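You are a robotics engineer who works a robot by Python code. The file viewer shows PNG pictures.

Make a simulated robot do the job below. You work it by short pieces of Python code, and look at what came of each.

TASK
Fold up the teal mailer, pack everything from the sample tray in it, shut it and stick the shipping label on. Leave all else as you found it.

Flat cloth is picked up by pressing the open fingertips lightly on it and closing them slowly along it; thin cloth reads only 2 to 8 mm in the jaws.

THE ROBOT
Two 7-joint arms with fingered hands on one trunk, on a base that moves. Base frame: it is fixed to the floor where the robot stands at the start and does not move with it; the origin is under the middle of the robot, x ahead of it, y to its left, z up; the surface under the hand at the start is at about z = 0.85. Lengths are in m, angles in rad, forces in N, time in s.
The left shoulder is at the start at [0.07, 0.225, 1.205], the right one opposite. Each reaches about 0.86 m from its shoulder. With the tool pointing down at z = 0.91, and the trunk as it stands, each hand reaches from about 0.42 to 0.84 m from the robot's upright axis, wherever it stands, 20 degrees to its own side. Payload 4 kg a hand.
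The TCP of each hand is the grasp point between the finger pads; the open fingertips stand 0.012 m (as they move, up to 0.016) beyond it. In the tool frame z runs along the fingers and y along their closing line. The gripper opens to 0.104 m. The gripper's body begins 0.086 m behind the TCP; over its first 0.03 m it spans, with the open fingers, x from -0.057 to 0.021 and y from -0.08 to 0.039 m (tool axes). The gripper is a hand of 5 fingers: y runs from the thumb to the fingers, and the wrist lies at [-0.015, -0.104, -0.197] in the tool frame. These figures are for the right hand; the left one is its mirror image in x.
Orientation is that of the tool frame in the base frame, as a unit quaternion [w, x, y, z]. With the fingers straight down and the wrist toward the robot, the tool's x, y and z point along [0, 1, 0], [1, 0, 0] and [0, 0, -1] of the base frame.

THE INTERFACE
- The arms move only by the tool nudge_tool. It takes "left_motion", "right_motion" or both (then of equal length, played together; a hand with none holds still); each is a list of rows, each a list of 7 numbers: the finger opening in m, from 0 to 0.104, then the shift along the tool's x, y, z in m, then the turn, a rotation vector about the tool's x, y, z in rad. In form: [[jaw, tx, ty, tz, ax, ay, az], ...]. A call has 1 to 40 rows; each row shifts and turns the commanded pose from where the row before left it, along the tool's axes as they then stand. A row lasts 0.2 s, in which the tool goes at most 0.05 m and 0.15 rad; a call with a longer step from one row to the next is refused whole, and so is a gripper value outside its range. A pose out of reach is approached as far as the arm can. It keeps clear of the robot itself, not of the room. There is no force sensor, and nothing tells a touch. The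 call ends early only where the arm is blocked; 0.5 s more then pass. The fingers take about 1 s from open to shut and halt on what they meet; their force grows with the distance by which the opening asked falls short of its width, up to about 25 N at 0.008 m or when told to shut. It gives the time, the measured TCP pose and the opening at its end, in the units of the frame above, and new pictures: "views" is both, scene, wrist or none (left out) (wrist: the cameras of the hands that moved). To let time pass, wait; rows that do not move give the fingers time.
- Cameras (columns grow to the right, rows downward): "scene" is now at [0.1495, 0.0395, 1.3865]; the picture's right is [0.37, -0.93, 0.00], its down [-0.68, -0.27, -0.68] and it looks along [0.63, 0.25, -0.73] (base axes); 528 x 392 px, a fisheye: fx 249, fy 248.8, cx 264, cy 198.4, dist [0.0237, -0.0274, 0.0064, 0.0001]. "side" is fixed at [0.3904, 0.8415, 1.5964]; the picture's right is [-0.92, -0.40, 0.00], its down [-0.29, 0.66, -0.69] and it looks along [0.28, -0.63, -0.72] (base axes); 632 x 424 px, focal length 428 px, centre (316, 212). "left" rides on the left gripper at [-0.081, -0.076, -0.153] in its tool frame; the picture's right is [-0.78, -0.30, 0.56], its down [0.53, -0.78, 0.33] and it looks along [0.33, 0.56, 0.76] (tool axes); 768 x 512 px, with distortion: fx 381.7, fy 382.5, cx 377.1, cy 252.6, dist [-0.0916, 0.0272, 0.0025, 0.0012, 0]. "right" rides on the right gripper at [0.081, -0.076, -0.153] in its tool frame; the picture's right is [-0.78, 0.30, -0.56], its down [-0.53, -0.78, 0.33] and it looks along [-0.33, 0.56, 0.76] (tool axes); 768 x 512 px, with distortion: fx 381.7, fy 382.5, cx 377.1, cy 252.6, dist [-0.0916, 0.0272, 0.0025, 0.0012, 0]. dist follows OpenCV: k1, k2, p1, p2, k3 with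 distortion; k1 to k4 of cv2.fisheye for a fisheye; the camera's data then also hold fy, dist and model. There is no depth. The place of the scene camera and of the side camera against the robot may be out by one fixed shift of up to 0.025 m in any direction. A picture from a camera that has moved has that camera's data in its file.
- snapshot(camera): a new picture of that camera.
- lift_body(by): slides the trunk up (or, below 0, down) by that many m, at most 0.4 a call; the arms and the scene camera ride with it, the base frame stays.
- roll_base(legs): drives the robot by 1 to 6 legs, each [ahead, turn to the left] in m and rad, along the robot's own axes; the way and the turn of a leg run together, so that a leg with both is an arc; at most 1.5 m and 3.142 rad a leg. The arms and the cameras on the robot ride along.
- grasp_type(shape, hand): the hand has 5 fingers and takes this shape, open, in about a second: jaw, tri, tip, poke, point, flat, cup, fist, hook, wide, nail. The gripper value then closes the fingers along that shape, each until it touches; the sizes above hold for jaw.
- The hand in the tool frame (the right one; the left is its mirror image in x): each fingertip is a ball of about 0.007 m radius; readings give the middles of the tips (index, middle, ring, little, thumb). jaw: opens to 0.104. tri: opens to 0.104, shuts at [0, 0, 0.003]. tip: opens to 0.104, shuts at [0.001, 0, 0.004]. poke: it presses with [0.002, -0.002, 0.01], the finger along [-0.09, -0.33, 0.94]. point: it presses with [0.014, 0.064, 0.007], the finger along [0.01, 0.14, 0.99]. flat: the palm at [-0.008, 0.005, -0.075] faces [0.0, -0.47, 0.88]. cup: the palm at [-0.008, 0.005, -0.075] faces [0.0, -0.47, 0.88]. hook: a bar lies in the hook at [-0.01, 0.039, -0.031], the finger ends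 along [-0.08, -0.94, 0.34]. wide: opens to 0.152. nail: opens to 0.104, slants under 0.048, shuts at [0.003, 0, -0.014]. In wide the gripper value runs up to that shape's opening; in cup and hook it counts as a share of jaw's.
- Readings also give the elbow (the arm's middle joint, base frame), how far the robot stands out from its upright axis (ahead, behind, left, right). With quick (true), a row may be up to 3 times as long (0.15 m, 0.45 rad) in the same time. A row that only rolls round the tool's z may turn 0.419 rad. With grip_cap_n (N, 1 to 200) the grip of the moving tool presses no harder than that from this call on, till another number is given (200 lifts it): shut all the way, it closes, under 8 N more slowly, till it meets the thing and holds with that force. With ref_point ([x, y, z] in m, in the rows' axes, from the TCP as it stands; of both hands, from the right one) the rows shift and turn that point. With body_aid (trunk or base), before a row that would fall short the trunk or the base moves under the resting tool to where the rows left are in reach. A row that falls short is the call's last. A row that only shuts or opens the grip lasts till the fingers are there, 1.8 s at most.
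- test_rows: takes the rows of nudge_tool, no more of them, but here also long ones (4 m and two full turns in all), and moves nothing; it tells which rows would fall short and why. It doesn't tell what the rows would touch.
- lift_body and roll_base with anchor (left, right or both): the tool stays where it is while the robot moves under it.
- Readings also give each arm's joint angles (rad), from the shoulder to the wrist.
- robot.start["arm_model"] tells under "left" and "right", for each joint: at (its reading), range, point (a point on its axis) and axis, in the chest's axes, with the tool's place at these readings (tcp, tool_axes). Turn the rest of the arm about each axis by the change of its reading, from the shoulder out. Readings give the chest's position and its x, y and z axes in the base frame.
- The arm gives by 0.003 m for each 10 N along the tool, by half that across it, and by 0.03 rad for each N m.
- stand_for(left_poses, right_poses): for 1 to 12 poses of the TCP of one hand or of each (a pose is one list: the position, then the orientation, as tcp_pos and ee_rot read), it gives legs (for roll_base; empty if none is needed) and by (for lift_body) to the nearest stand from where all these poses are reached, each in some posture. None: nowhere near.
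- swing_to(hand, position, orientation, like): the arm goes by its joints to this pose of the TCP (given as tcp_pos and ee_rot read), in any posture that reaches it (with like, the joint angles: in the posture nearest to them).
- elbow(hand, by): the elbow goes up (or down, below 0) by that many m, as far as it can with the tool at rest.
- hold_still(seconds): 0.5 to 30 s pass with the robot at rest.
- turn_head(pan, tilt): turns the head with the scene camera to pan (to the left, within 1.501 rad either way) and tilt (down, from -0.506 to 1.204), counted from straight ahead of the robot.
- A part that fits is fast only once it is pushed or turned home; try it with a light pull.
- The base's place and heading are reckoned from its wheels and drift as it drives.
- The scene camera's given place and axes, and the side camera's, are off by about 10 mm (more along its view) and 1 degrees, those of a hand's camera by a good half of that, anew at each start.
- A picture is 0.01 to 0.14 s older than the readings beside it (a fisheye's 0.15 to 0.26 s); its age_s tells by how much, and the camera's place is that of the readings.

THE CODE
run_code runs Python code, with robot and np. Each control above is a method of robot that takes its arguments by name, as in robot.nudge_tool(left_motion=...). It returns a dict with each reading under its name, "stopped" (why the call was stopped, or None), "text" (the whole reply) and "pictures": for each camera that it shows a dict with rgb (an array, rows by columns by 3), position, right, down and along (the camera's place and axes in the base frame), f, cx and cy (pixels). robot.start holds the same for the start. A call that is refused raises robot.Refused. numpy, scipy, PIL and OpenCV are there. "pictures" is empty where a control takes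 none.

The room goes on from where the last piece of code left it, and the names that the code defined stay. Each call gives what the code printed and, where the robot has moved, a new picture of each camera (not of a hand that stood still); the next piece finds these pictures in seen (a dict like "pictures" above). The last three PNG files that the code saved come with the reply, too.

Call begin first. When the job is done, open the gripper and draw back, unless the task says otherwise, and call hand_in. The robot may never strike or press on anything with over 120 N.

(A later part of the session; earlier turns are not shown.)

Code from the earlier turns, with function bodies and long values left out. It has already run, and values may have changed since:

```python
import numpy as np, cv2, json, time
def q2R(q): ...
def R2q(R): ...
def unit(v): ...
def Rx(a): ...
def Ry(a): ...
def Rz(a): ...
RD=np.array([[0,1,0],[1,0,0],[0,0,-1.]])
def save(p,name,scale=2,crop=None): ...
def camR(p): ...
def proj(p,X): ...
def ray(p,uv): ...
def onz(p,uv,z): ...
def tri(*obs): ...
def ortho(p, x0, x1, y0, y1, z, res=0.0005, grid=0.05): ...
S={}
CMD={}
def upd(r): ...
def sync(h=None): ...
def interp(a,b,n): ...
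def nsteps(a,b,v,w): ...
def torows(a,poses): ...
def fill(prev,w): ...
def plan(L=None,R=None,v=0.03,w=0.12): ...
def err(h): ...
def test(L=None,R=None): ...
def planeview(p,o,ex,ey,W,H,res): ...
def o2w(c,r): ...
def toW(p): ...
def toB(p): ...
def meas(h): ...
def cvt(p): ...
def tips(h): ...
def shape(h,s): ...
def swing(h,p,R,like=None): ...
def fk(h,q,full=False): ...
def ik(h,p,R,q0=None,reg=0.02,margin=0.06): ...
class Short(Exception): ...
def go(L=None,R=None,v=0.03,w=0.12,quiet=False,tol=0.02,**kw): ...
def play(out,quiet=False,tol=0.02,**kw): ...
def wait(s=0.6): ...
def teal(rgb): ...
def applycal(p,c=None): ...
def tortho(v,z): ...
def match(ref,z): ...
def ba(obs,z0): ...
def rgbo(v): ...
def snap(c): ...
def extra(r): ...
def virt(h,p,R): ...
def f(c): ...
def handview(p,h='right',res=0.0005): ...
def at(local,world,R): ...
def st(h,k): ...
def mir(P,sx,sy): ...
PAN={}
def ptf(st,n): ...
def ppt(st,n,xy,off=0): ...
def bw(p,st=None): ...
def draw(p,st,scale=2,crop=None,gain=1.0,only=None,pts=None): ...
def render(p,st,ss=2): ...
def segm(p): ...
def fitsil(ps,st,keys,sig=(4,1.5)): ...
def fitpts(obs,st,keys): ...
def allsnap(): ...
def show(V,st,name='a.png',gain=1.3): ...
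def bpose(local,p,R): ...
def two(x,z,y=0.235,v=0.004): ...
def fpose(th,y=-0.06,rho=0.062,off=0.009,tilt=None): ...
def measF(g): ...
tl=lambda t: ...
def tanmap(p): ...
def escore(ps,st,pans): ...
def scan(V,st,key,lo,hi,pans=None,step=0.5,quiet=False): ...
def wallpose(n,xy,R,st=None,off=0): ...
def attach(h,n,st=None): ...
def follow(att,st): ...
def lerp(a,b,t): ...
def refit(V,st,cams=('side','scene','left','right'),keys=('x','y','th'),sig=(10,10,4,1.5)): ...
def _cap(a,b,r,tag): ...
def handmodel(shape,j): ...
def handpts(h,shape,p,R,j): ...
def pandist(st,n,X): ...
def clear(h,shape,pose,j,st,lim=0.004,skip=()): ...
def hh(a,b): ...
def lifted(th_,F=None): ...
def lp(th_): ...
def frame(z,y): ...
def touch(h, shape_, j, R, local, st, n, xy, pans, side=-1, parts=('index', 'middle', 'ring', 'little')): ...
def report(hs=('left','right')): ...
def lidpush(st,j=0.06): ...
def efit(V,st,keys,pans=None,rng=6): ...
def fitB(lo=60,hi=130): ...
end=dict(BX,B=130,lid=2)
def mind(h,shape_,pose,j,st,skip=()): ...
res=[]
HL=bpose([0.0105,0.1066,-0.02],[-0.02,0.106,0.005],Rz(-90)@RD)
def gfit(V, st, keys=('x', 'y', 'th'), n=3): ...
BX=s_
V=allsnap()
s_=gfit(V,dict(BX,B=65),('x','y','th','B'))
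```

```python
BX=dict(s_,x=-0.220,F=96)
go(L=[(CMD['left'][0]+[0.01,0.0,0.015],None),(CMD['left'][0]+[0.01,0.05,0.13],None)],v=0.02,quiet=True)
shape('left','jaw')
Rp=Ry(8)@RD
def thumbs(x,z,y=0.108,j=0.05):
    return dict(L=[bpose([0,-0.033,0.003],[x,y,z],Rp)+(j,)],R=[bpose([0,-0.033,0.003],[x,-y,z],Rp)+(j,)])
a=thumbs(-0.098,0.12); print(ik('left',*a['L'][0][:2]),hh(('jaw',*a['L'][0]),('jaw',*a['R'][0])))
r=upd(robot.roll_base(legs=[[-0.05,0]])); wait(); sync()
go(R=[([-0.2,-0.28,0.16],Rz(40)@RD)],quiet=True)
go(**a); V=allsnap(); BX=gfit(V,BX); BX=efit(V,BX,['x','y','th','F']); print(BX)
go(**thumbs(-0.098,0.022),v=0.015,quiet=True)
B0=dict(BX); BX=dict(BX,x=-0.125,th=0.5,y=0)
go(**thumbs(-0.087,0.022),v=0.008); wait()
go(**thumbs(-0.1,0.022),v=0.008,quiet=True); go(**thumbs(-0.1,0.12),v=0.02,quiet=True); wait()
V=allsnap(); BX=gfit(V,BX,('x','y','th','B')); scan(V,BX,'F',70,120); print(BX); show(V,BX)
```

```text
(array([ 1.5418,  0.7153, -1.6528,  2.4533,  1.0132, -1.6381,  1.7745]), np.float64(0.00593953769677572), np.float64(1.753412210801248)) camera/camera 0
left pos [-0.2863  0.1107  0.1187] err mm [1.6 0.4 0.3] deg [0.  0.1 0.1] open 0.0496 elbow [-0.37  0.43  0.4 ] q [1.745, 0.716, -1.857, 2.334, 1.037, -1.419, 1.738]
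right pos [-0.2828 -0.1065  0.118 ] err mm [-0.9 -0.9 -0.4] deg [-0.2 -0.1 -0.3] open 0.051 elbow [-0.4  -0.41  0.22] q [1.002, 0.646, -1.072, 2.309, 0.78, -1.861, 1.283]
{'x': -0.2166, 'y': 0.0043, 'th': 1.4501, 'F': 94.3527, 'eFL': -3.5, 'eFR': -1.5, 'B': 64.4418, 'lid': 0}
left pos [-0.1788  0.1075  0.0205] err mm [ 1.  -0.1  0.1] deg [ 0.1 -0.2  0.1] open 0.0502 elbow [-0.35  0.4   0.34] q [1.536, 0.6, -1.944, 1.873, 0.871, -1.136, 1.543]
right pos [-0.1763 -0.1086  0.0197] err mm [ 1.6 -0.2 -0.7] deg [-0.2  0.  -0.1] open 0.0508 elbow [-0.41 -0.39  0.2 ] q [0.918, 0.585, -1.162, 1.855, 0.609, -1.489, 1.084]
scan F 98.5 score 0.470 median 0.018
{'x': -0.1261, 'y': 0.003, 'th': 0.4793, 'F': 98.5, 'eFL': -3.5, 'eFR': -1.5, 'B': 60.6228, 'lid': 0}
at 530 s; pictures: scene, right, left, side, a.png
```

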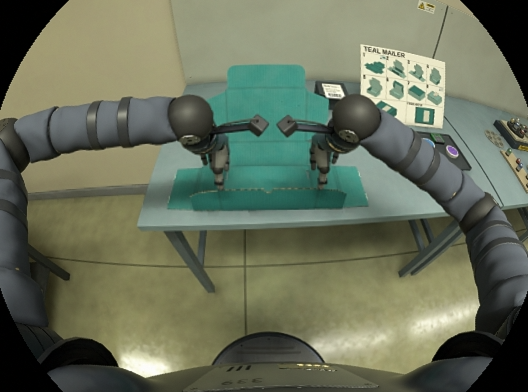

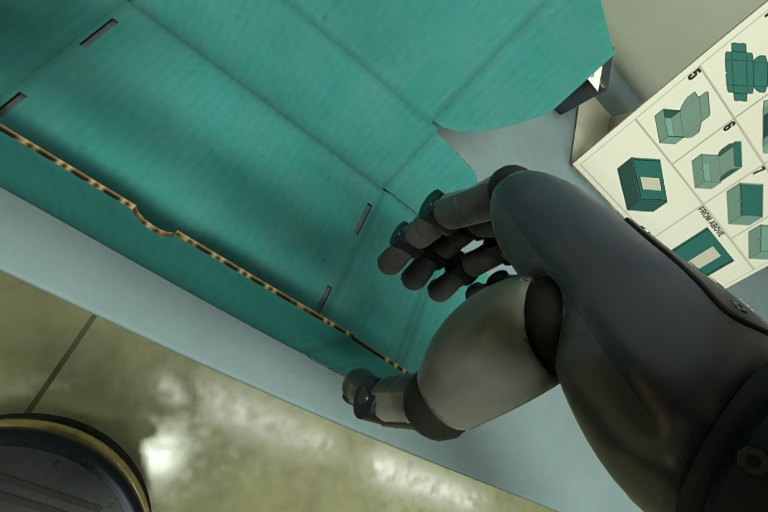

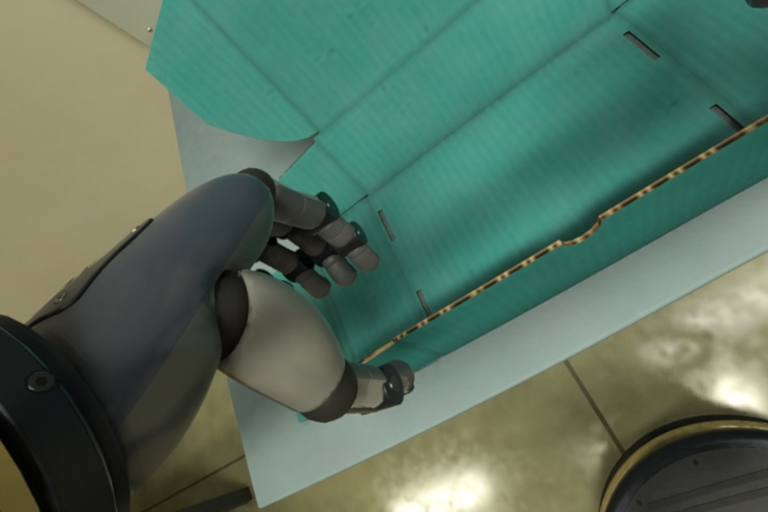

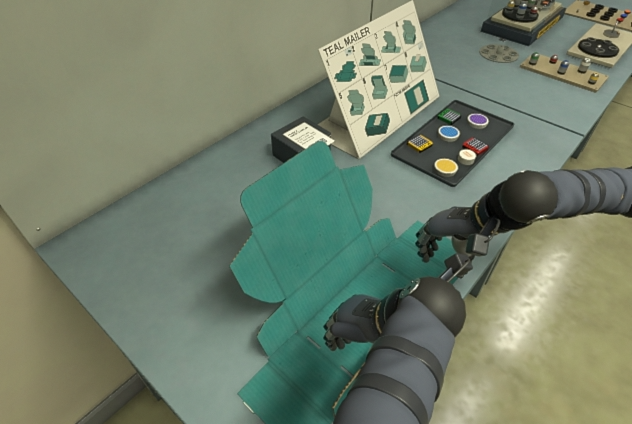

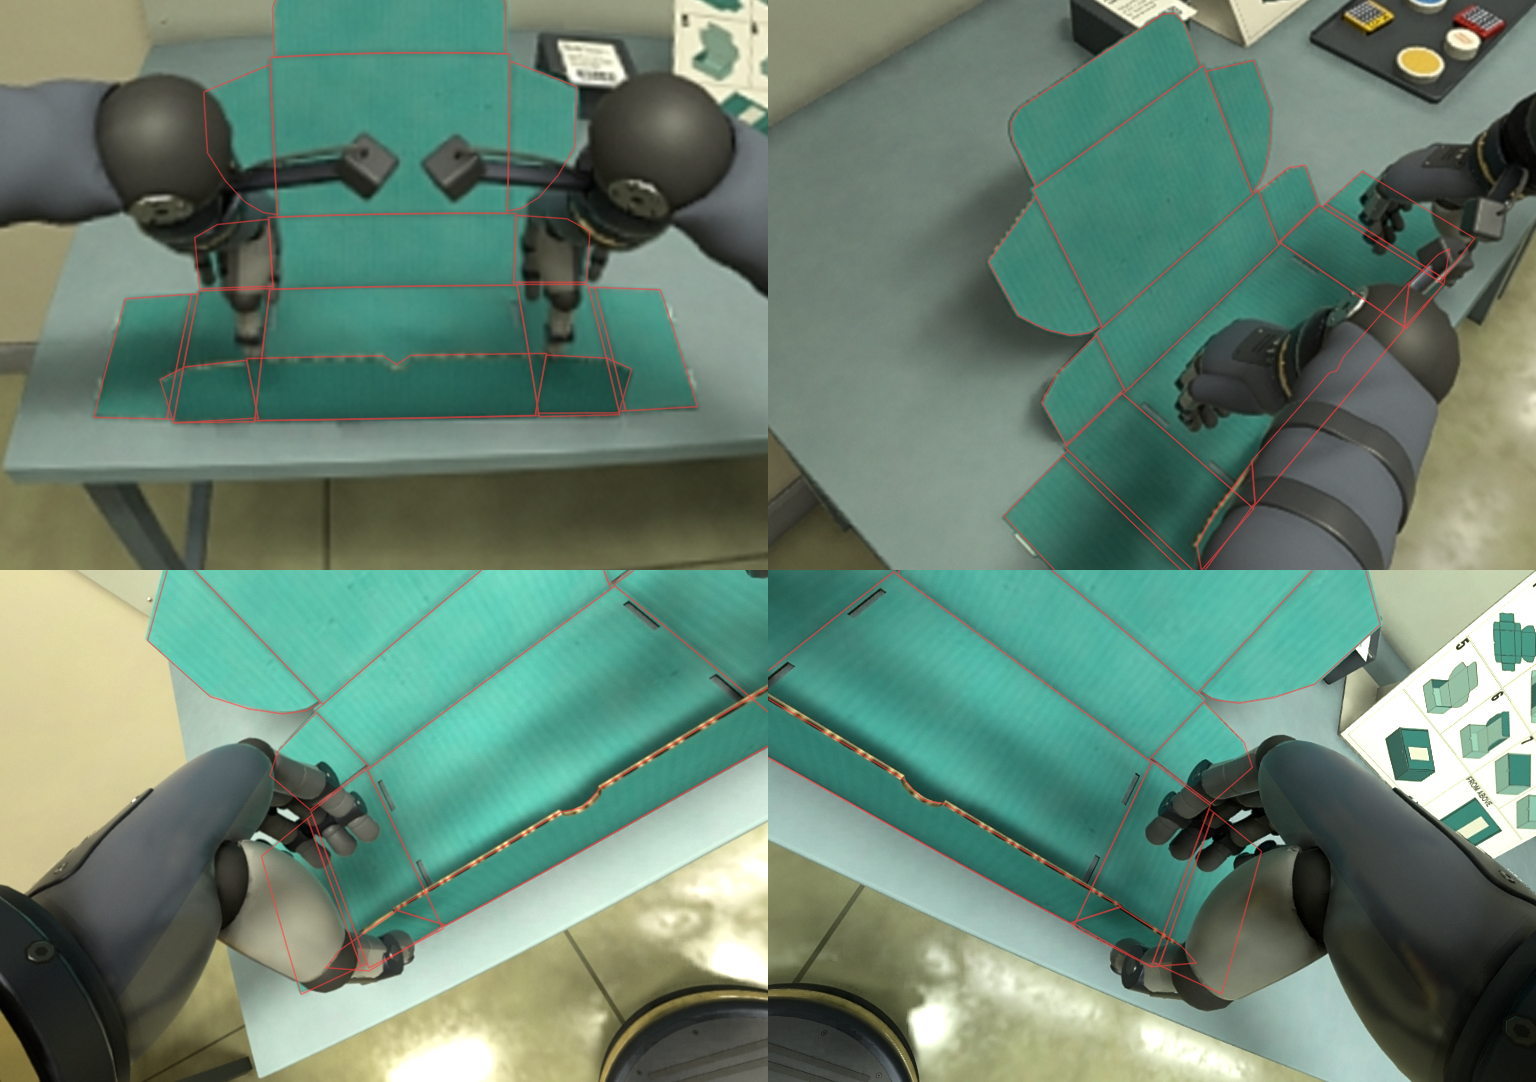

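```python
go(L=[([-0.22,0.25,0.15],Rz(-50)@RD)],R=[([-0.2,-0.15,0.25],RD)],quiet=True)
r=upd(robot.roll_base(legs=[[0.06,0]])); wait(); sync()
V=allsnap(); BX=gfit(V,BX,('x','y','th','B')); print(BX)
def toppull(st,j=0.07,y=0.05):
    ph=st['B']+st.get('lid',0); al=np.interp(ph,[60,130],[-22,16])
    R=Rz(st['th'])@Ry(al)@Rz(12)@RD
    return touch('right','jaw',j,R,[0.0,0.042,0.0035],st,'tuck',(0.35,y),['tuck'])
HL=bpose([0.0105,0.1066,-0.02],[-0.018,0.102,0.004],Rz(-90)@RD)
q=S['right_joint angles']
for b in(58,75,90,110,128):
    s2=dict(BX,B=b,lid=2); P_=toppull(s2); q,e1,e2=ik('right',*P_,q0=q); print(b,P_[0],q,round(e1,4),clear('right','jaw',P_,0.07,s2,0.003),hh(('flat',*HL,0.104),('jaw',*P_,0.07)))
```

```text
{'x': -0.1267, 'y': 0.0025, 'th': 0.4654, 'F': 98.5, 'eFL': -3.5, 'eFR': -1.5, 'B': 60.2809, 'lid': 0}
58 [0.0895 0.0455 0.2017] [ 1.3874  0.1161 -1.3098  1.2017  0.4804 -1.0914  0.9351] 0.0 ['thumbtip-lid -1', 'index-tuck -0'] wrist/camera 188
75 [-0.01    0.0447  0.2574] [ 1.4715  0.1938 -1.2328  1.5338  0.6956 -1.4561  0.9795] 0.0 ['index-tuck -0'] palm/thumbtip 217
90 [-0.0864  0.0441  0.2746] [ 1.5003  0.2063 -1.1695  1.7041  0.8611 -1.6764  1.0672] 0.0 ['indextip-tuck -0', 'middletip-tuck 3'] palm/thumbtip 227
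110 [-0.1791  0.0433  0.2669] [ 1.4761  0.1951 -1.1098  1.8816  1.0578 -1.8743  1.2432] 0.0 ['indextip-tuck -0', 'middletip-tuck 2'] palm/indextip 207
128 [-0.2518  0.0428  0.2331] [ 1.3961  0.1835 -1.1093  2.0173  1.195  -1.9471  1.4247] 0.0 ['indextip-tuck -0', 'middletip-tuck 2'] palm/indextip 182
at 535 s; pictures: scene, right, left, side
```

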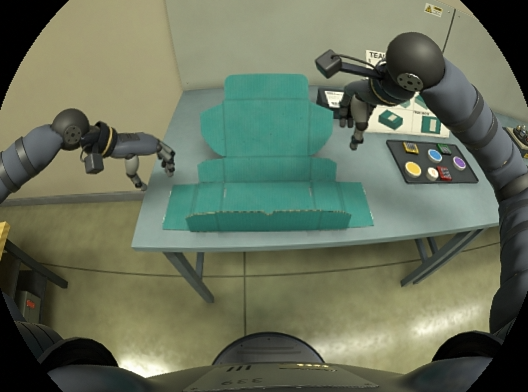

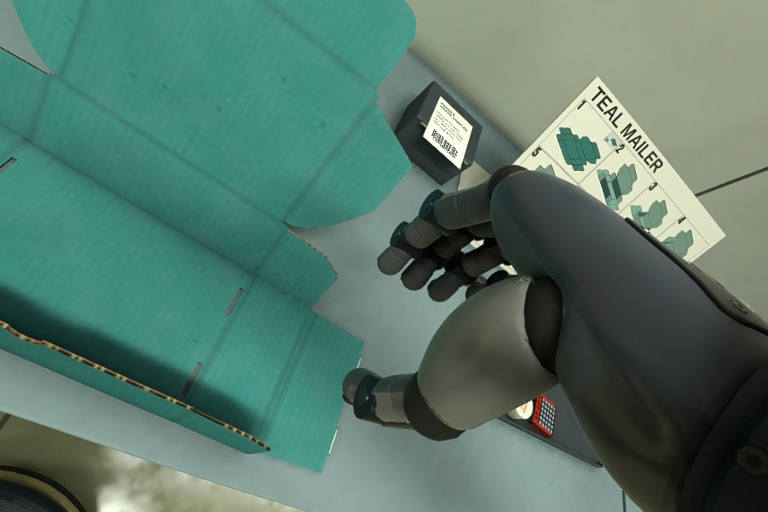

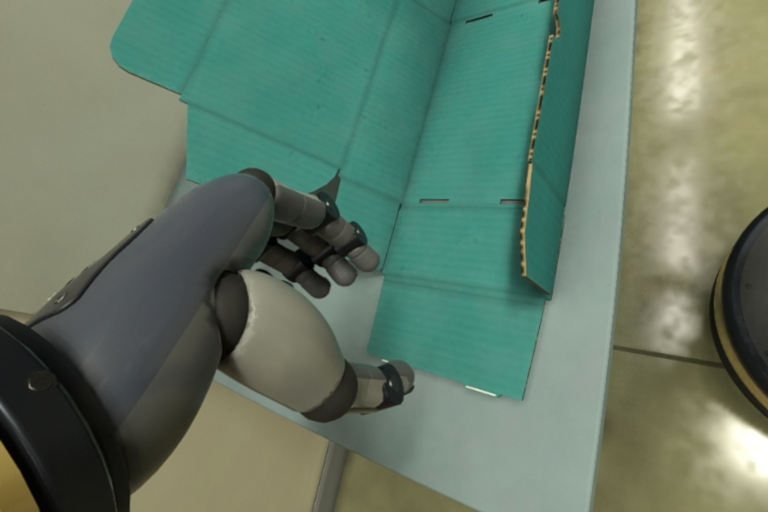

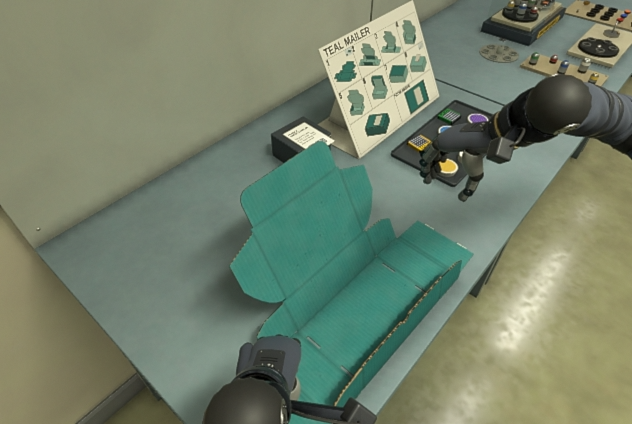

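```python
def toppull(st,j=0.07,y=0.05):
    ph=st['B']+st.get('lid',0); al=np.interp(ph,[55,90,130],[-35,-5,14])
    R=Rz(st['th'])@Ry(al)@Rz(10)@RD
    return touch('right','jaw',j,R,[0.0,0.042,0.0035],st,'tuck',(0.355,y),['tuck'],parts=('indextip','middletip'))
q=S['right_joint angles']
for b in(55,75,90,110,128):
    s2=dict(BX,B=b,lid=2); P_=toppull(s2); q,e1,e2=ik('right',*P_,q0=q); print(b,P_[0],q,round(e1,4),clear('right','jaw',P_,0.07,s2,0.003))
shape('left','flat')
go(L=[(HL[0]+[0,0,0.10],HL[1])],quiet=True); go(L=[(HL[0]+[0,0,0.015],HL[1])],v=0.02,quiet=True); go(L=[HL],v=0.005); print(tips('left')[:3])
P0=toppull(dict(BX,B=55)); up=ptf(BX,'tuck')[0][:,0]
print(clear('right','jaw',P0,0.07,BX,0.004))
go(R=[([-0.1,-0.05,0.33],P0[1],0.07),(P0[0]+up*0.06,P0[1])],quiet=True); go(R=[P0],v=0.015)
go(R=[toppull(dict(BX,B=b,lid=2)) for b in range(60,111,5)],v=0.015); wait()
V=allsnap(); s_=gfit(V,dict(BX,B=108,lid=3),('x','y','th','B','lid')); print(s_); show(V,s_)
```

```text
55 [0.0825 0.0469 0.2039] [ 1.3363  0.1622 -1.3734  1.3516  0.1919 -1.1012  1.1589] 0.0 ['index-tuck -6', 'indextip-tuck 2', 'little-tuck 3', 'littletip-tuck -6', 'middle-tuck -5', 'middletip-tuck -0', 'ring-tuck -3', 'ringtip-tuck -2']
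75 [-0.0146  0.0461  0.2611] [ 1.4555  0.1942 -1.235   1.5901  0.6122 -1.4877  1.0425] 0.0 ['index-tuck -4', 'indextip-tuck -0', 'littletip-tuck -1', 'middletip-tuck 2', 'ringtip-tuck 3']
90 [-0.0869  0.0455  0.28  ] [ 1.4948  0.1807 -1.142   1.6855  0.8465 -1.7212  1.0796] 0.0 ['indextip-tuck -0', 'middletip-tuck 3']
110 [-0.1814  0.0448  0.271 ] [ 1.4631  0.1679 -1.0867  1.8865  1.0229 -1.9273  1.2696] 0.0 ['indextip-tuck -0', 'middletip-tuck 2']
128 [-0.2562  0.0442  0.2354] [ 1.4375  0.179  -1.1469  2.0423  1.1963 -1.9471  1.4973] 0.0 ['indextip-tuck -0', 'middletip-tuck 1']
left pos [-0.1599  0.2049 -0.007 ] err mm [-3.  -5.9  9. ] deg [-2.5  1.1 -0.4] open 0.0961 elbow [-0.37  0.49  0.3 ] q [1.332, 0.974, -1.765, 1.611, 2.129, -0.857, -1.262]
[[-0.1694  0.1098  0.0221]
 [-0.1479  0.1004  0.0174]
 [-0.126   0.1093  0.0208]]
['thumb-lid -1', 'thumbtip-lid -7', 'index-tuck -7', 'middle-tuck 3']
right pos [0.0911 0.0479 0.2003] err mm [1.6 0.9 2.5] deg [ 0.1 -0.2  0.1] open 0.0693 elbow [-0.26 -0.26  0.28] q [1.314, 0.155, -1.358, 1.328, 0.138, -1.072, 1.161]
right pos [-0.1791  0.0455  0.2689] err mm [ 2.2  0.8 -2.1] deg [ 0.  -0.2 -0.2] open 0.0685 elbow [-0.25 -0.29  0.39] q [1.63, 0.236, -1.26, 1.885, 1.171, -1.761, 1.36]
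{'x': -0.1374, 'y': -0.0001, 'th': 2.2914, 'F': 98.5, 'eFL': -3.5, 'eFR': -1.5, 'B': 106.5827, 'lid': 4.149}
at 551 s; pictures: scene, right, left, side, a.png
```

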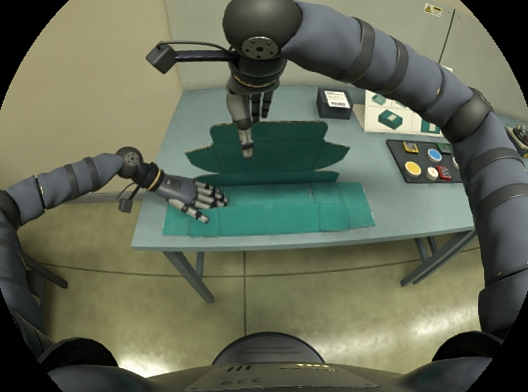

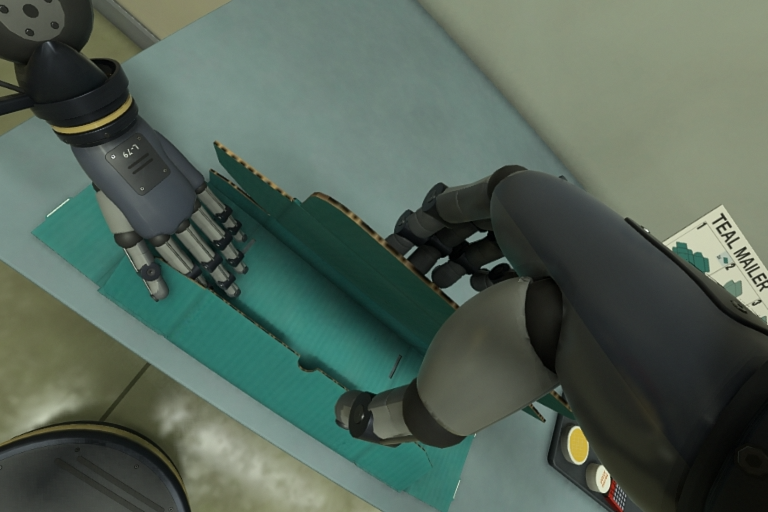

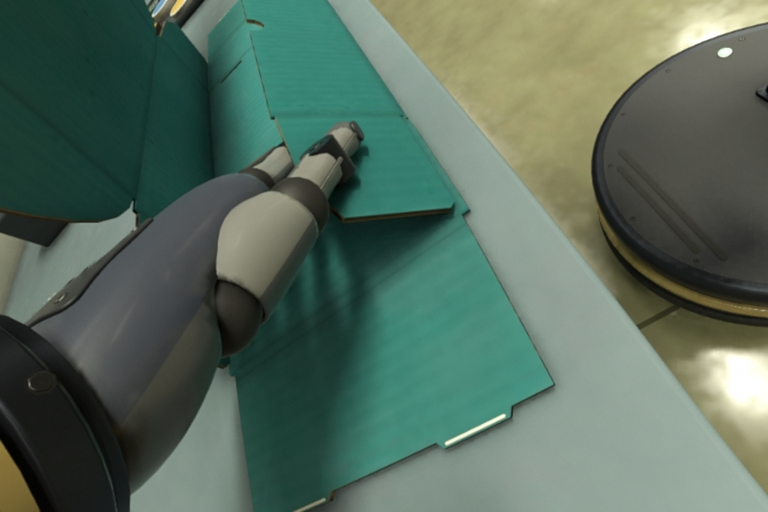

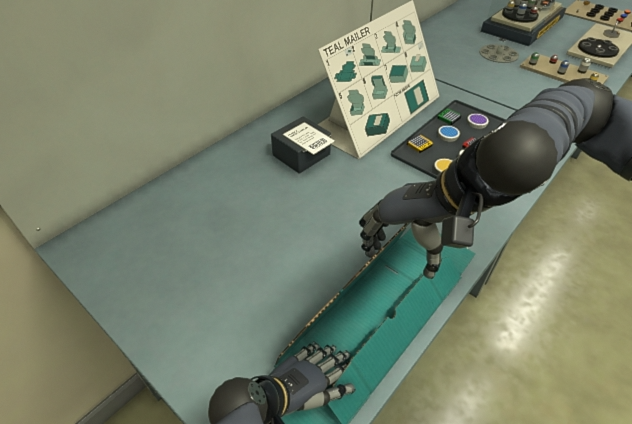

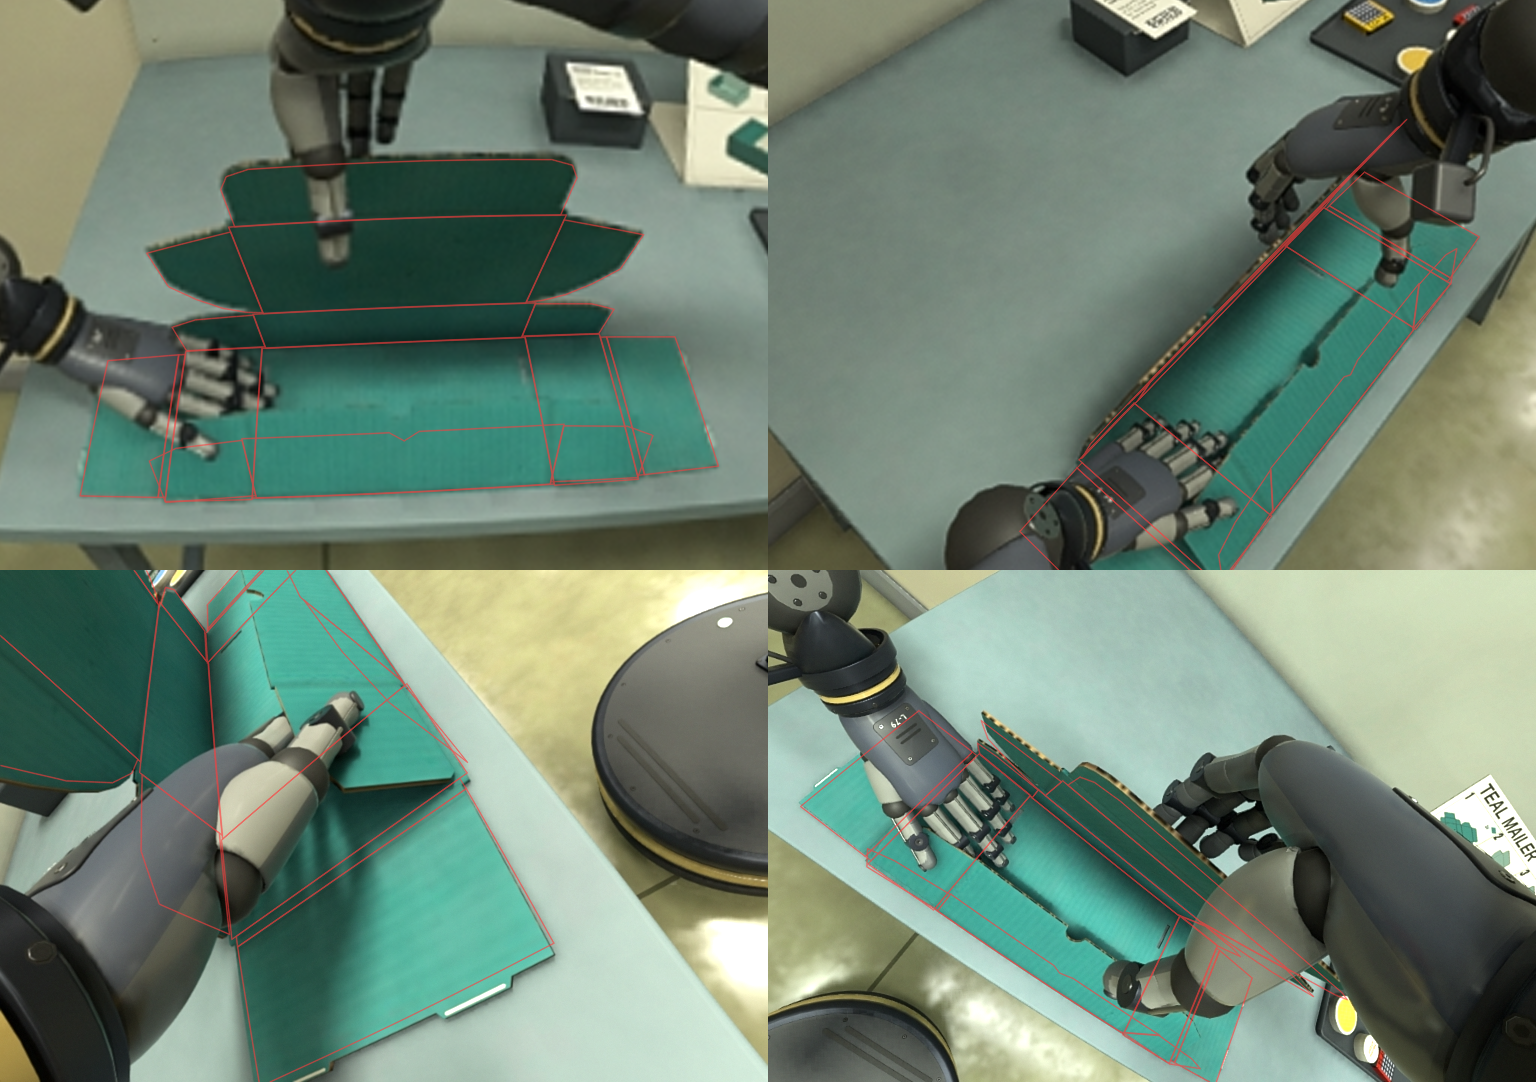

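```python
BX=dict(s_,lid=2)
go(R=[toppull(dict(BX,B=b,lid=2)) for b in range(100,69,-5)],v=0.015,quiet=True)
go(L=[(CMD['left'][0]+[0,0,0.03],None),(CMD['left'][0]+[-0.005,0.02,0.07],None),(CMD['left'][0]+[-0.005,0.1,0.11],None)],v=0.012); wait()
V=allsnap(); s_=gfit(V,dict(BX,B=72,lid=1),('x','y','th','B')); scan(V,s_,'F',70,140); scan(V,s_,'eFL',-40,60); print(s_); show(V,s_)
```

```text
left pos [-0.1599  0.3112  0.0932] err mm [ 2.   0.3 -0.8] deg [-0.1  0.1 -0.3] open 0.0963 elbow [-0.43  0.52  0.35] q [1.452, 1.197, -1.655, 1.616, 2.155, -1.155, -1.326]
scan F 95.5 score 0.335 median 0.010
scan eFL 2.0 score 0.320 median 0.040
{'x': -0.142, 'y': 0.0131, 'th': -7.955, 'F': 95.5, 'eFL': 2.0, 'eFR': -1.5, 'B': 74.2837, 'lid': 1}
at 559 s; pictures: scene, right, left, side, a.png
```

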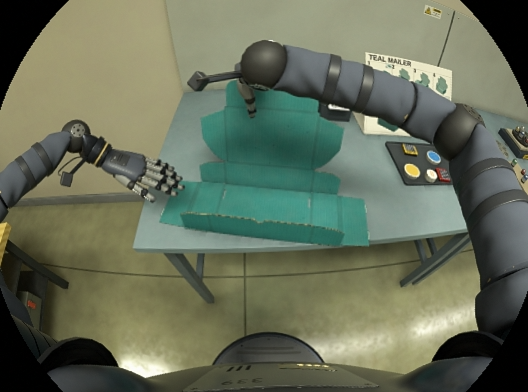

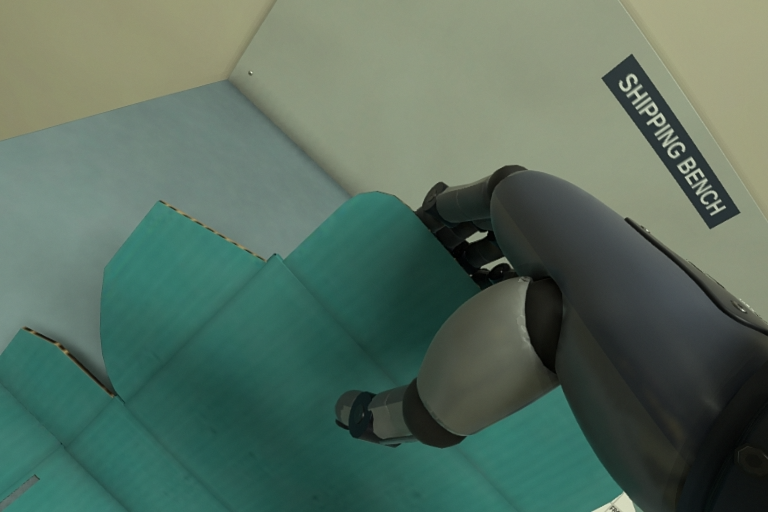

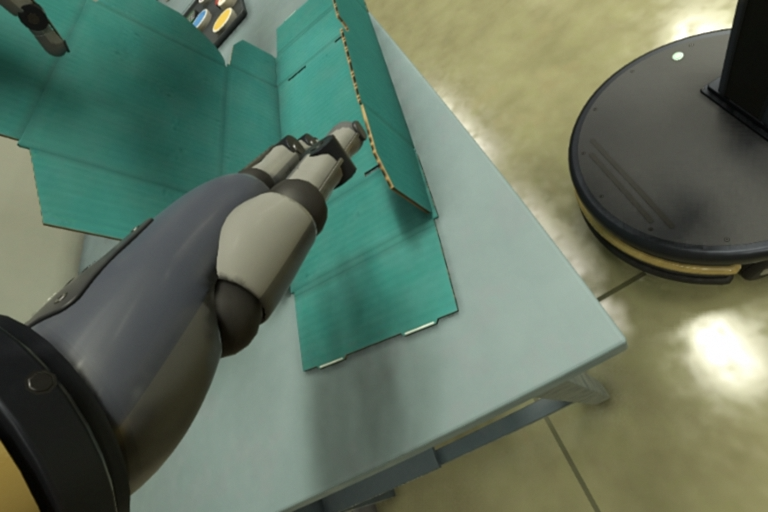

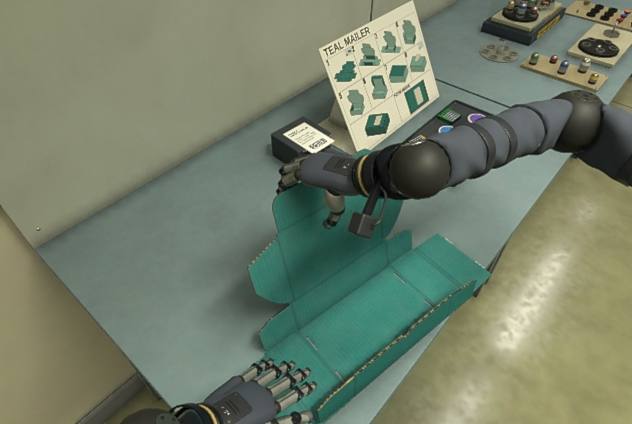

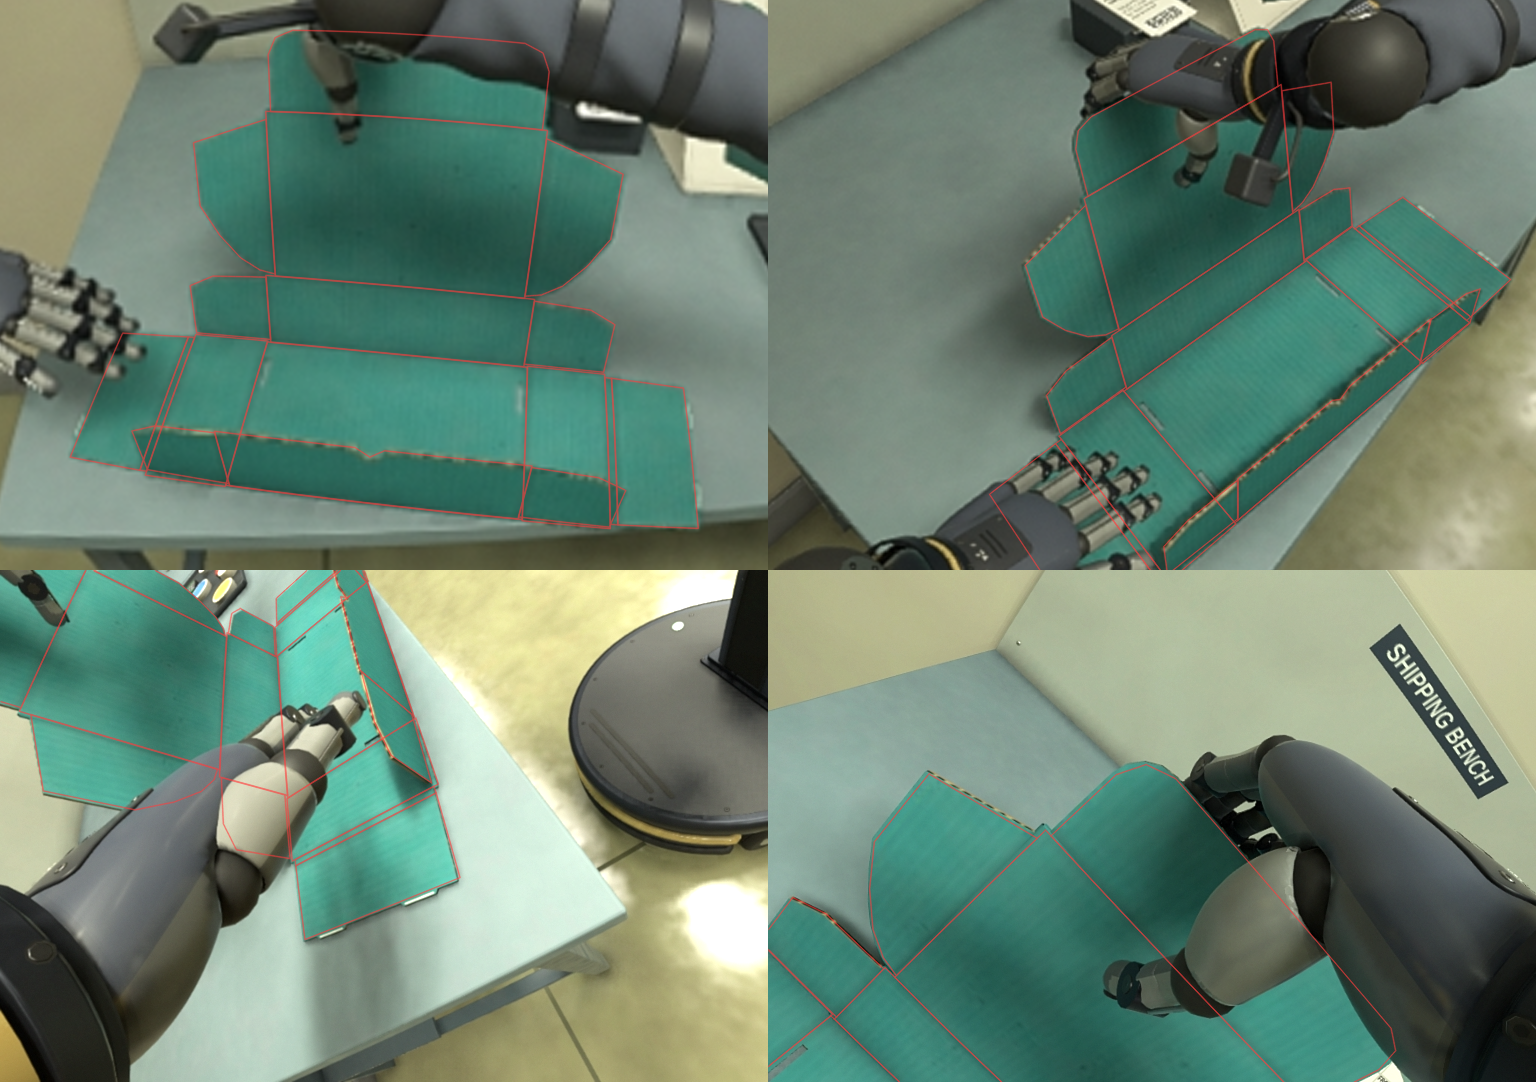

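```python
BX=s_
def pcheck(h,wps,st,lim=0.002,skip=(),sh=None):
    sh=sh or S[h+'_shape']; out=plan(**{'L' if h=='left' else 'R':wps},v=0.01,w=0.08)[h]; worst={}
    for i,(p,R,j) in enumerate(out):
        for c in clear(h,sh,(p,R),j,st,lim,skip):
            k,d=c.split(); d=float(d)
            if k not in worst or d<worst[k][0]: worst[k]=(d,'%d/%d'%(i+1,len(out)))
    return worst
HL=bpose([0.0105,0.1066,-0.02],[-0.014,0.104,0.0045],Rz(-90)@RD); sy=Rz(BX['th'])@np.array([0,1,0])
path=[(HL[0]+sy*0.13+[0,0,0.09],HL[1]),(HL[0]+sy*0.12+[0,0,0.02],HL[1]),(HL[0]+[0,0,0.015],HL[1])]
w_=pcheck('left',path,BX); print(w_); assert not w_
go(L=path,v=0.02,quiet=True); go(L=[HL],v=0.005); print(tips('left')[:3]); assert err('left')[0][2]<0.006
print(clear('left','flat',HL,0.104,dict(BX,B=128,lid=4),0.003))
go(R=[toppull(dict(BX,B=b,lid=2),y=0.06) for b in range(72,115,6)],v=0.015); wait()
V=allsnap(); s_=gfit(V,dict(BX,B=112,lid=3),('x','y','th','B','lid')); print(s_); show(V,s_)
```

```text
{'thumbtip-eFL': (-1.0, '24/28'), 'thumb-eFL': (1.0, '26/28')}
Traceback (most recent call last):
  File "code60", line 12, in <module>
    w_=pcheck('left',path,BX); print(w_); assert not w_
                                                 ^^^^^^
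AssertionError
at 559 s; pictures: none, as the robot has not moved
```

```python
HL=bpose([0.0105,0.1066,-0.02],[-0.008,0.11,0.0045],Rz(-88)@RD)
path=[(HL[0]+sy*0.13+[0,0,0.09],HL[1]),(HL[0]+sy*0.12+[0,0,0.02],HL[1]),(HL[0]+[0,0,0.015],HL[1])]
w_=pcheck('left',path,BX); print(w_); assert not w_
go(L=path,v=0.02,quiet=True); go(L=[HL],v=0.005); print(tips('left')[:3]); assert err('left')[0][2]<0.006
print(clear('left','flat',HL,0.104,dict(BX,B=128,lid=4),0.003))
go(R=[toppull(dict(BX,B=b,lid=2),y=0.06) for b in range(72,115,6)],v=0.015); wait()
V=allsnap(); s_=gfit(V,dict(BX,B=112,lid=3),('x','y','th','B','lid')); print(s_); show(V,s_)
```

```text
{}
left pos [-0.1325  0.2297 -0.0133] err mm [ 1.6 -0.6  2.2] deg [-0.5  0.3 -0.2] open 0.0963 elbow [-0.36  0.48  0.29] q [1.276, 0.911, -1.684, 1.438, 2.131, -1.004, -1.429]
[[-0.1537  0.1351  0.0123]
 [-0.1328  0.1209  0.0089]
 [-0.1096  0.1301  0.0117]]
['indextip-base -4', 'middletip-base -6', 'ringtip-base -1', 'little-eBL 1', 'index-oL 3', 'indextip-oL -4', 'middletip-oL 3', 'ringtip-oL 0', 'indextip-table -2', 'middletip-table -3', 'ringtip-table 1']
right pos [-0.2046  0.0752  0.2652] err mm [ 1.4 -0.1 -0.1] deg [-0.1  0.1 -0.1] open 0.0696 elbow [-0.25 -0.25  0.43] q [1.77, 0.141, -1.408, 1.854, 1.292, -1.724, 1.63]
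{'x': -0.1418, 'y': 0.0127, 'th': -7.9378, 'F': 95.5, 'eFL': 2.0, 'eFR': -1.5, 'B': 112.4872, 'lid': 4.6854}
at 569 s; pictures: scene, right, left, side, a.png
```

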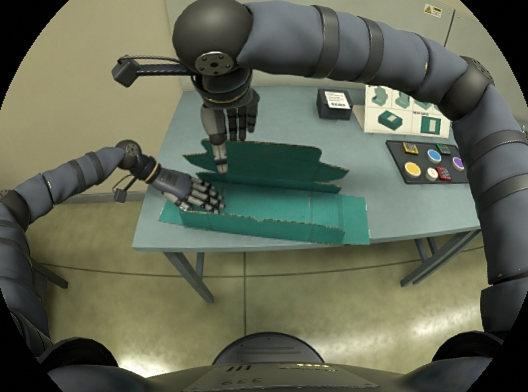

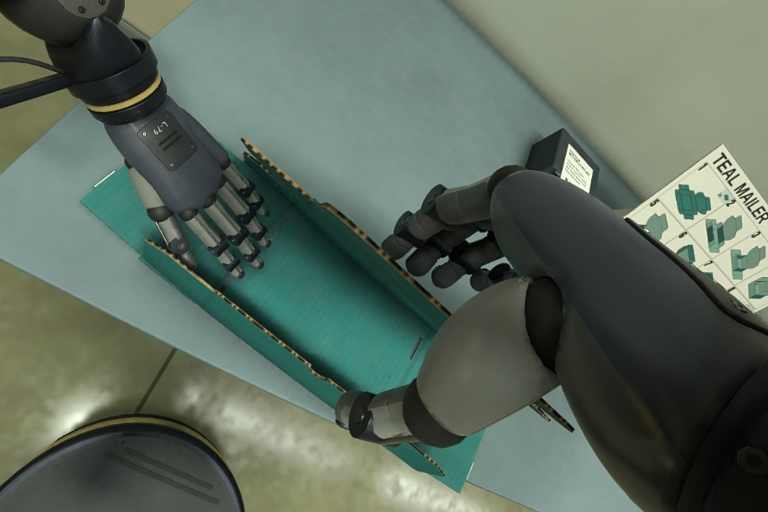

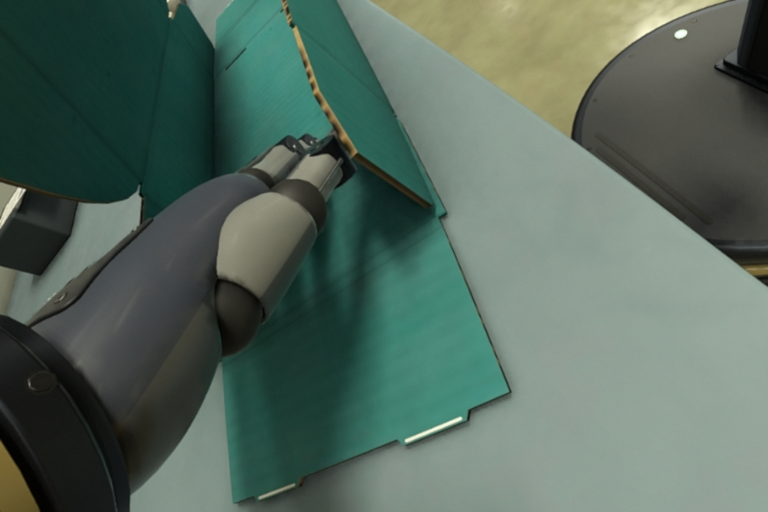

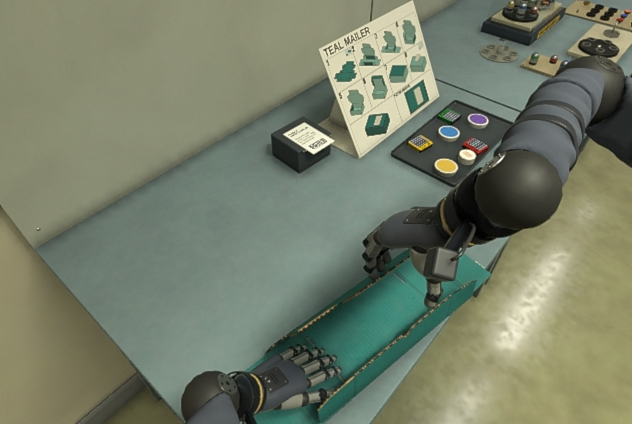

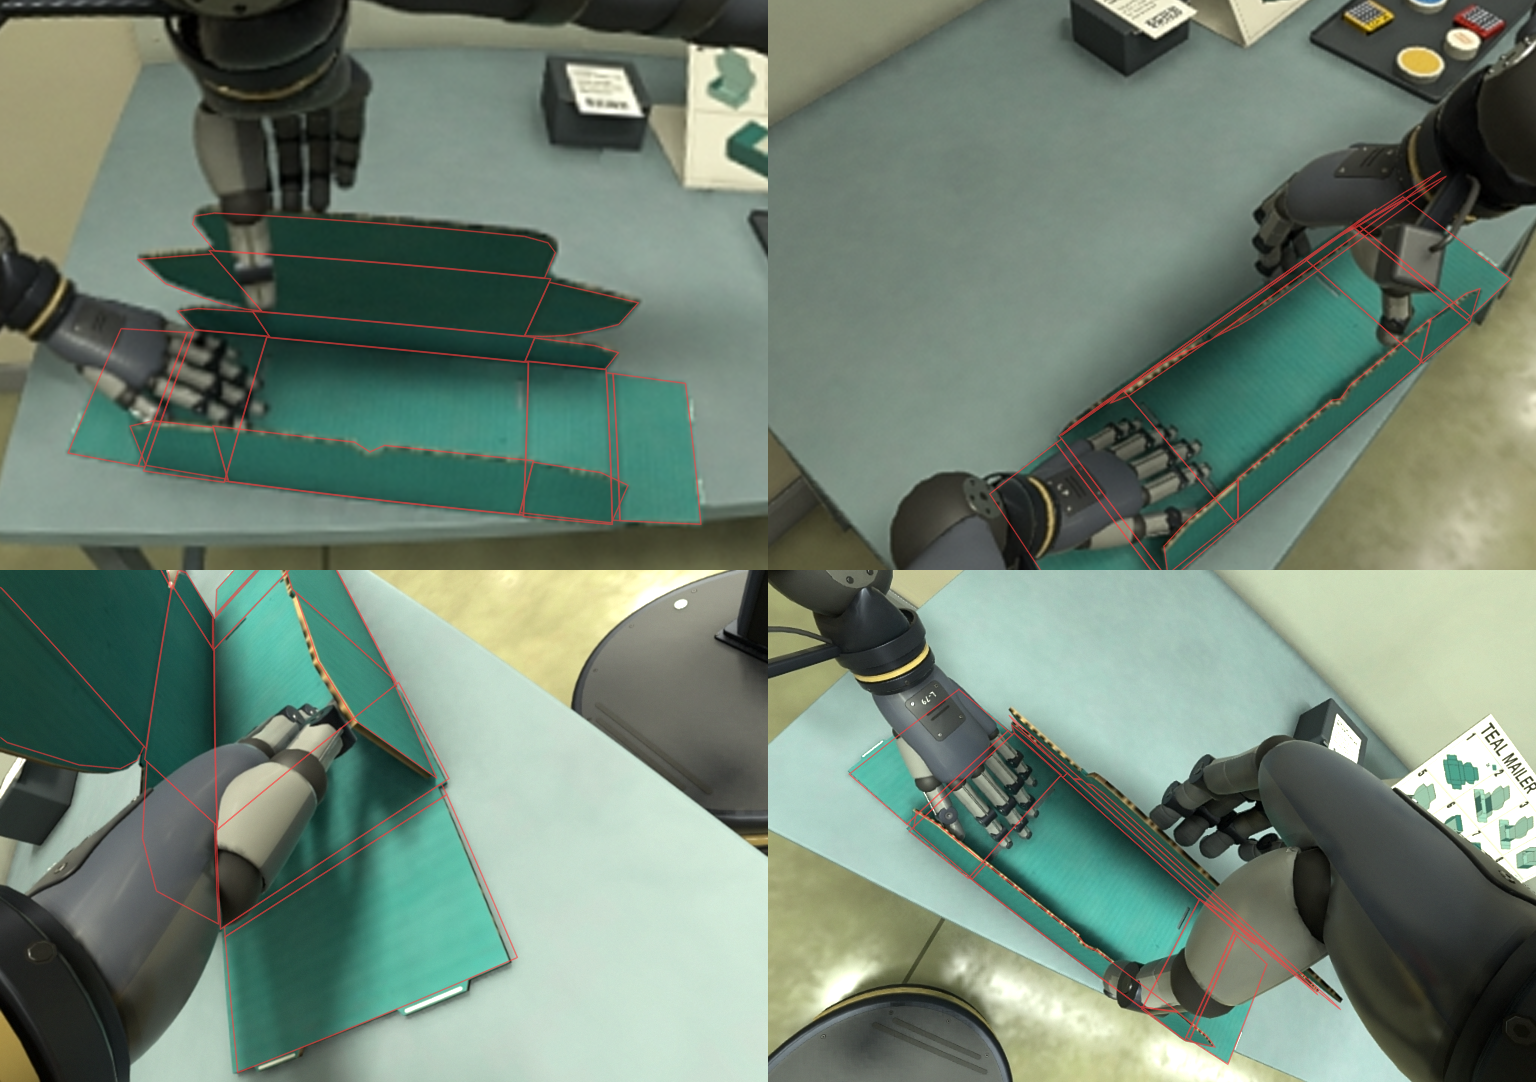

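```python
BX=dict(s_,lid=3)
go(R=[toppull(dict(BX,B=b,lid=3),y=0.06) for b in (116,120,124,128)],v=0.01); wait(2)
V=allsnap(); s_=gfit(V,dict(BX,B=126,lid=3),('B','lid')); print(s_); a=draw(V['side'],s_,2,(200,135,584,420))
go(R=[toppull(dict(BX,B=b,lid=0),y=0.06) for b in (124,116,108,100,92,84,80)],v=0.012,quiet=True); wait(1.5)
V=allsnap(); s_=gfit(V,dict(BX,B=88,lid=0),('x','y','th','B','lid')); print(s_); show(V,s_); save(a,'b.png',1)
```

```text
right pos [-0.265   0.0825  0.2334] err mm [ 0.3 -0.6  0.2] deg [ 0.   0.2 -0.1] open 0.0683 elbow [-0.25 -0.25  0.43] q [1.77, 0.119, -1.452, 1.965, 1.405, -1.681, 1.801]
{'x': -0.1418, 'y': 0.0127, 'th': -7.9378, 'F': 95.5, 'eFL': 2.0, 'eFR': -1.5, 'B': 127.8083, 'lid': 9.4359}
{'x': -0.1418, 'y': 0.0135, 'th': -8.0453, 'F': 95.5, 'eFL': 2.0, 'eFR': -1.5, 'B': 93.1093, 'lid': 1.0586}
at 580 s; pictures: scene, right, side, a.png, b.png
```

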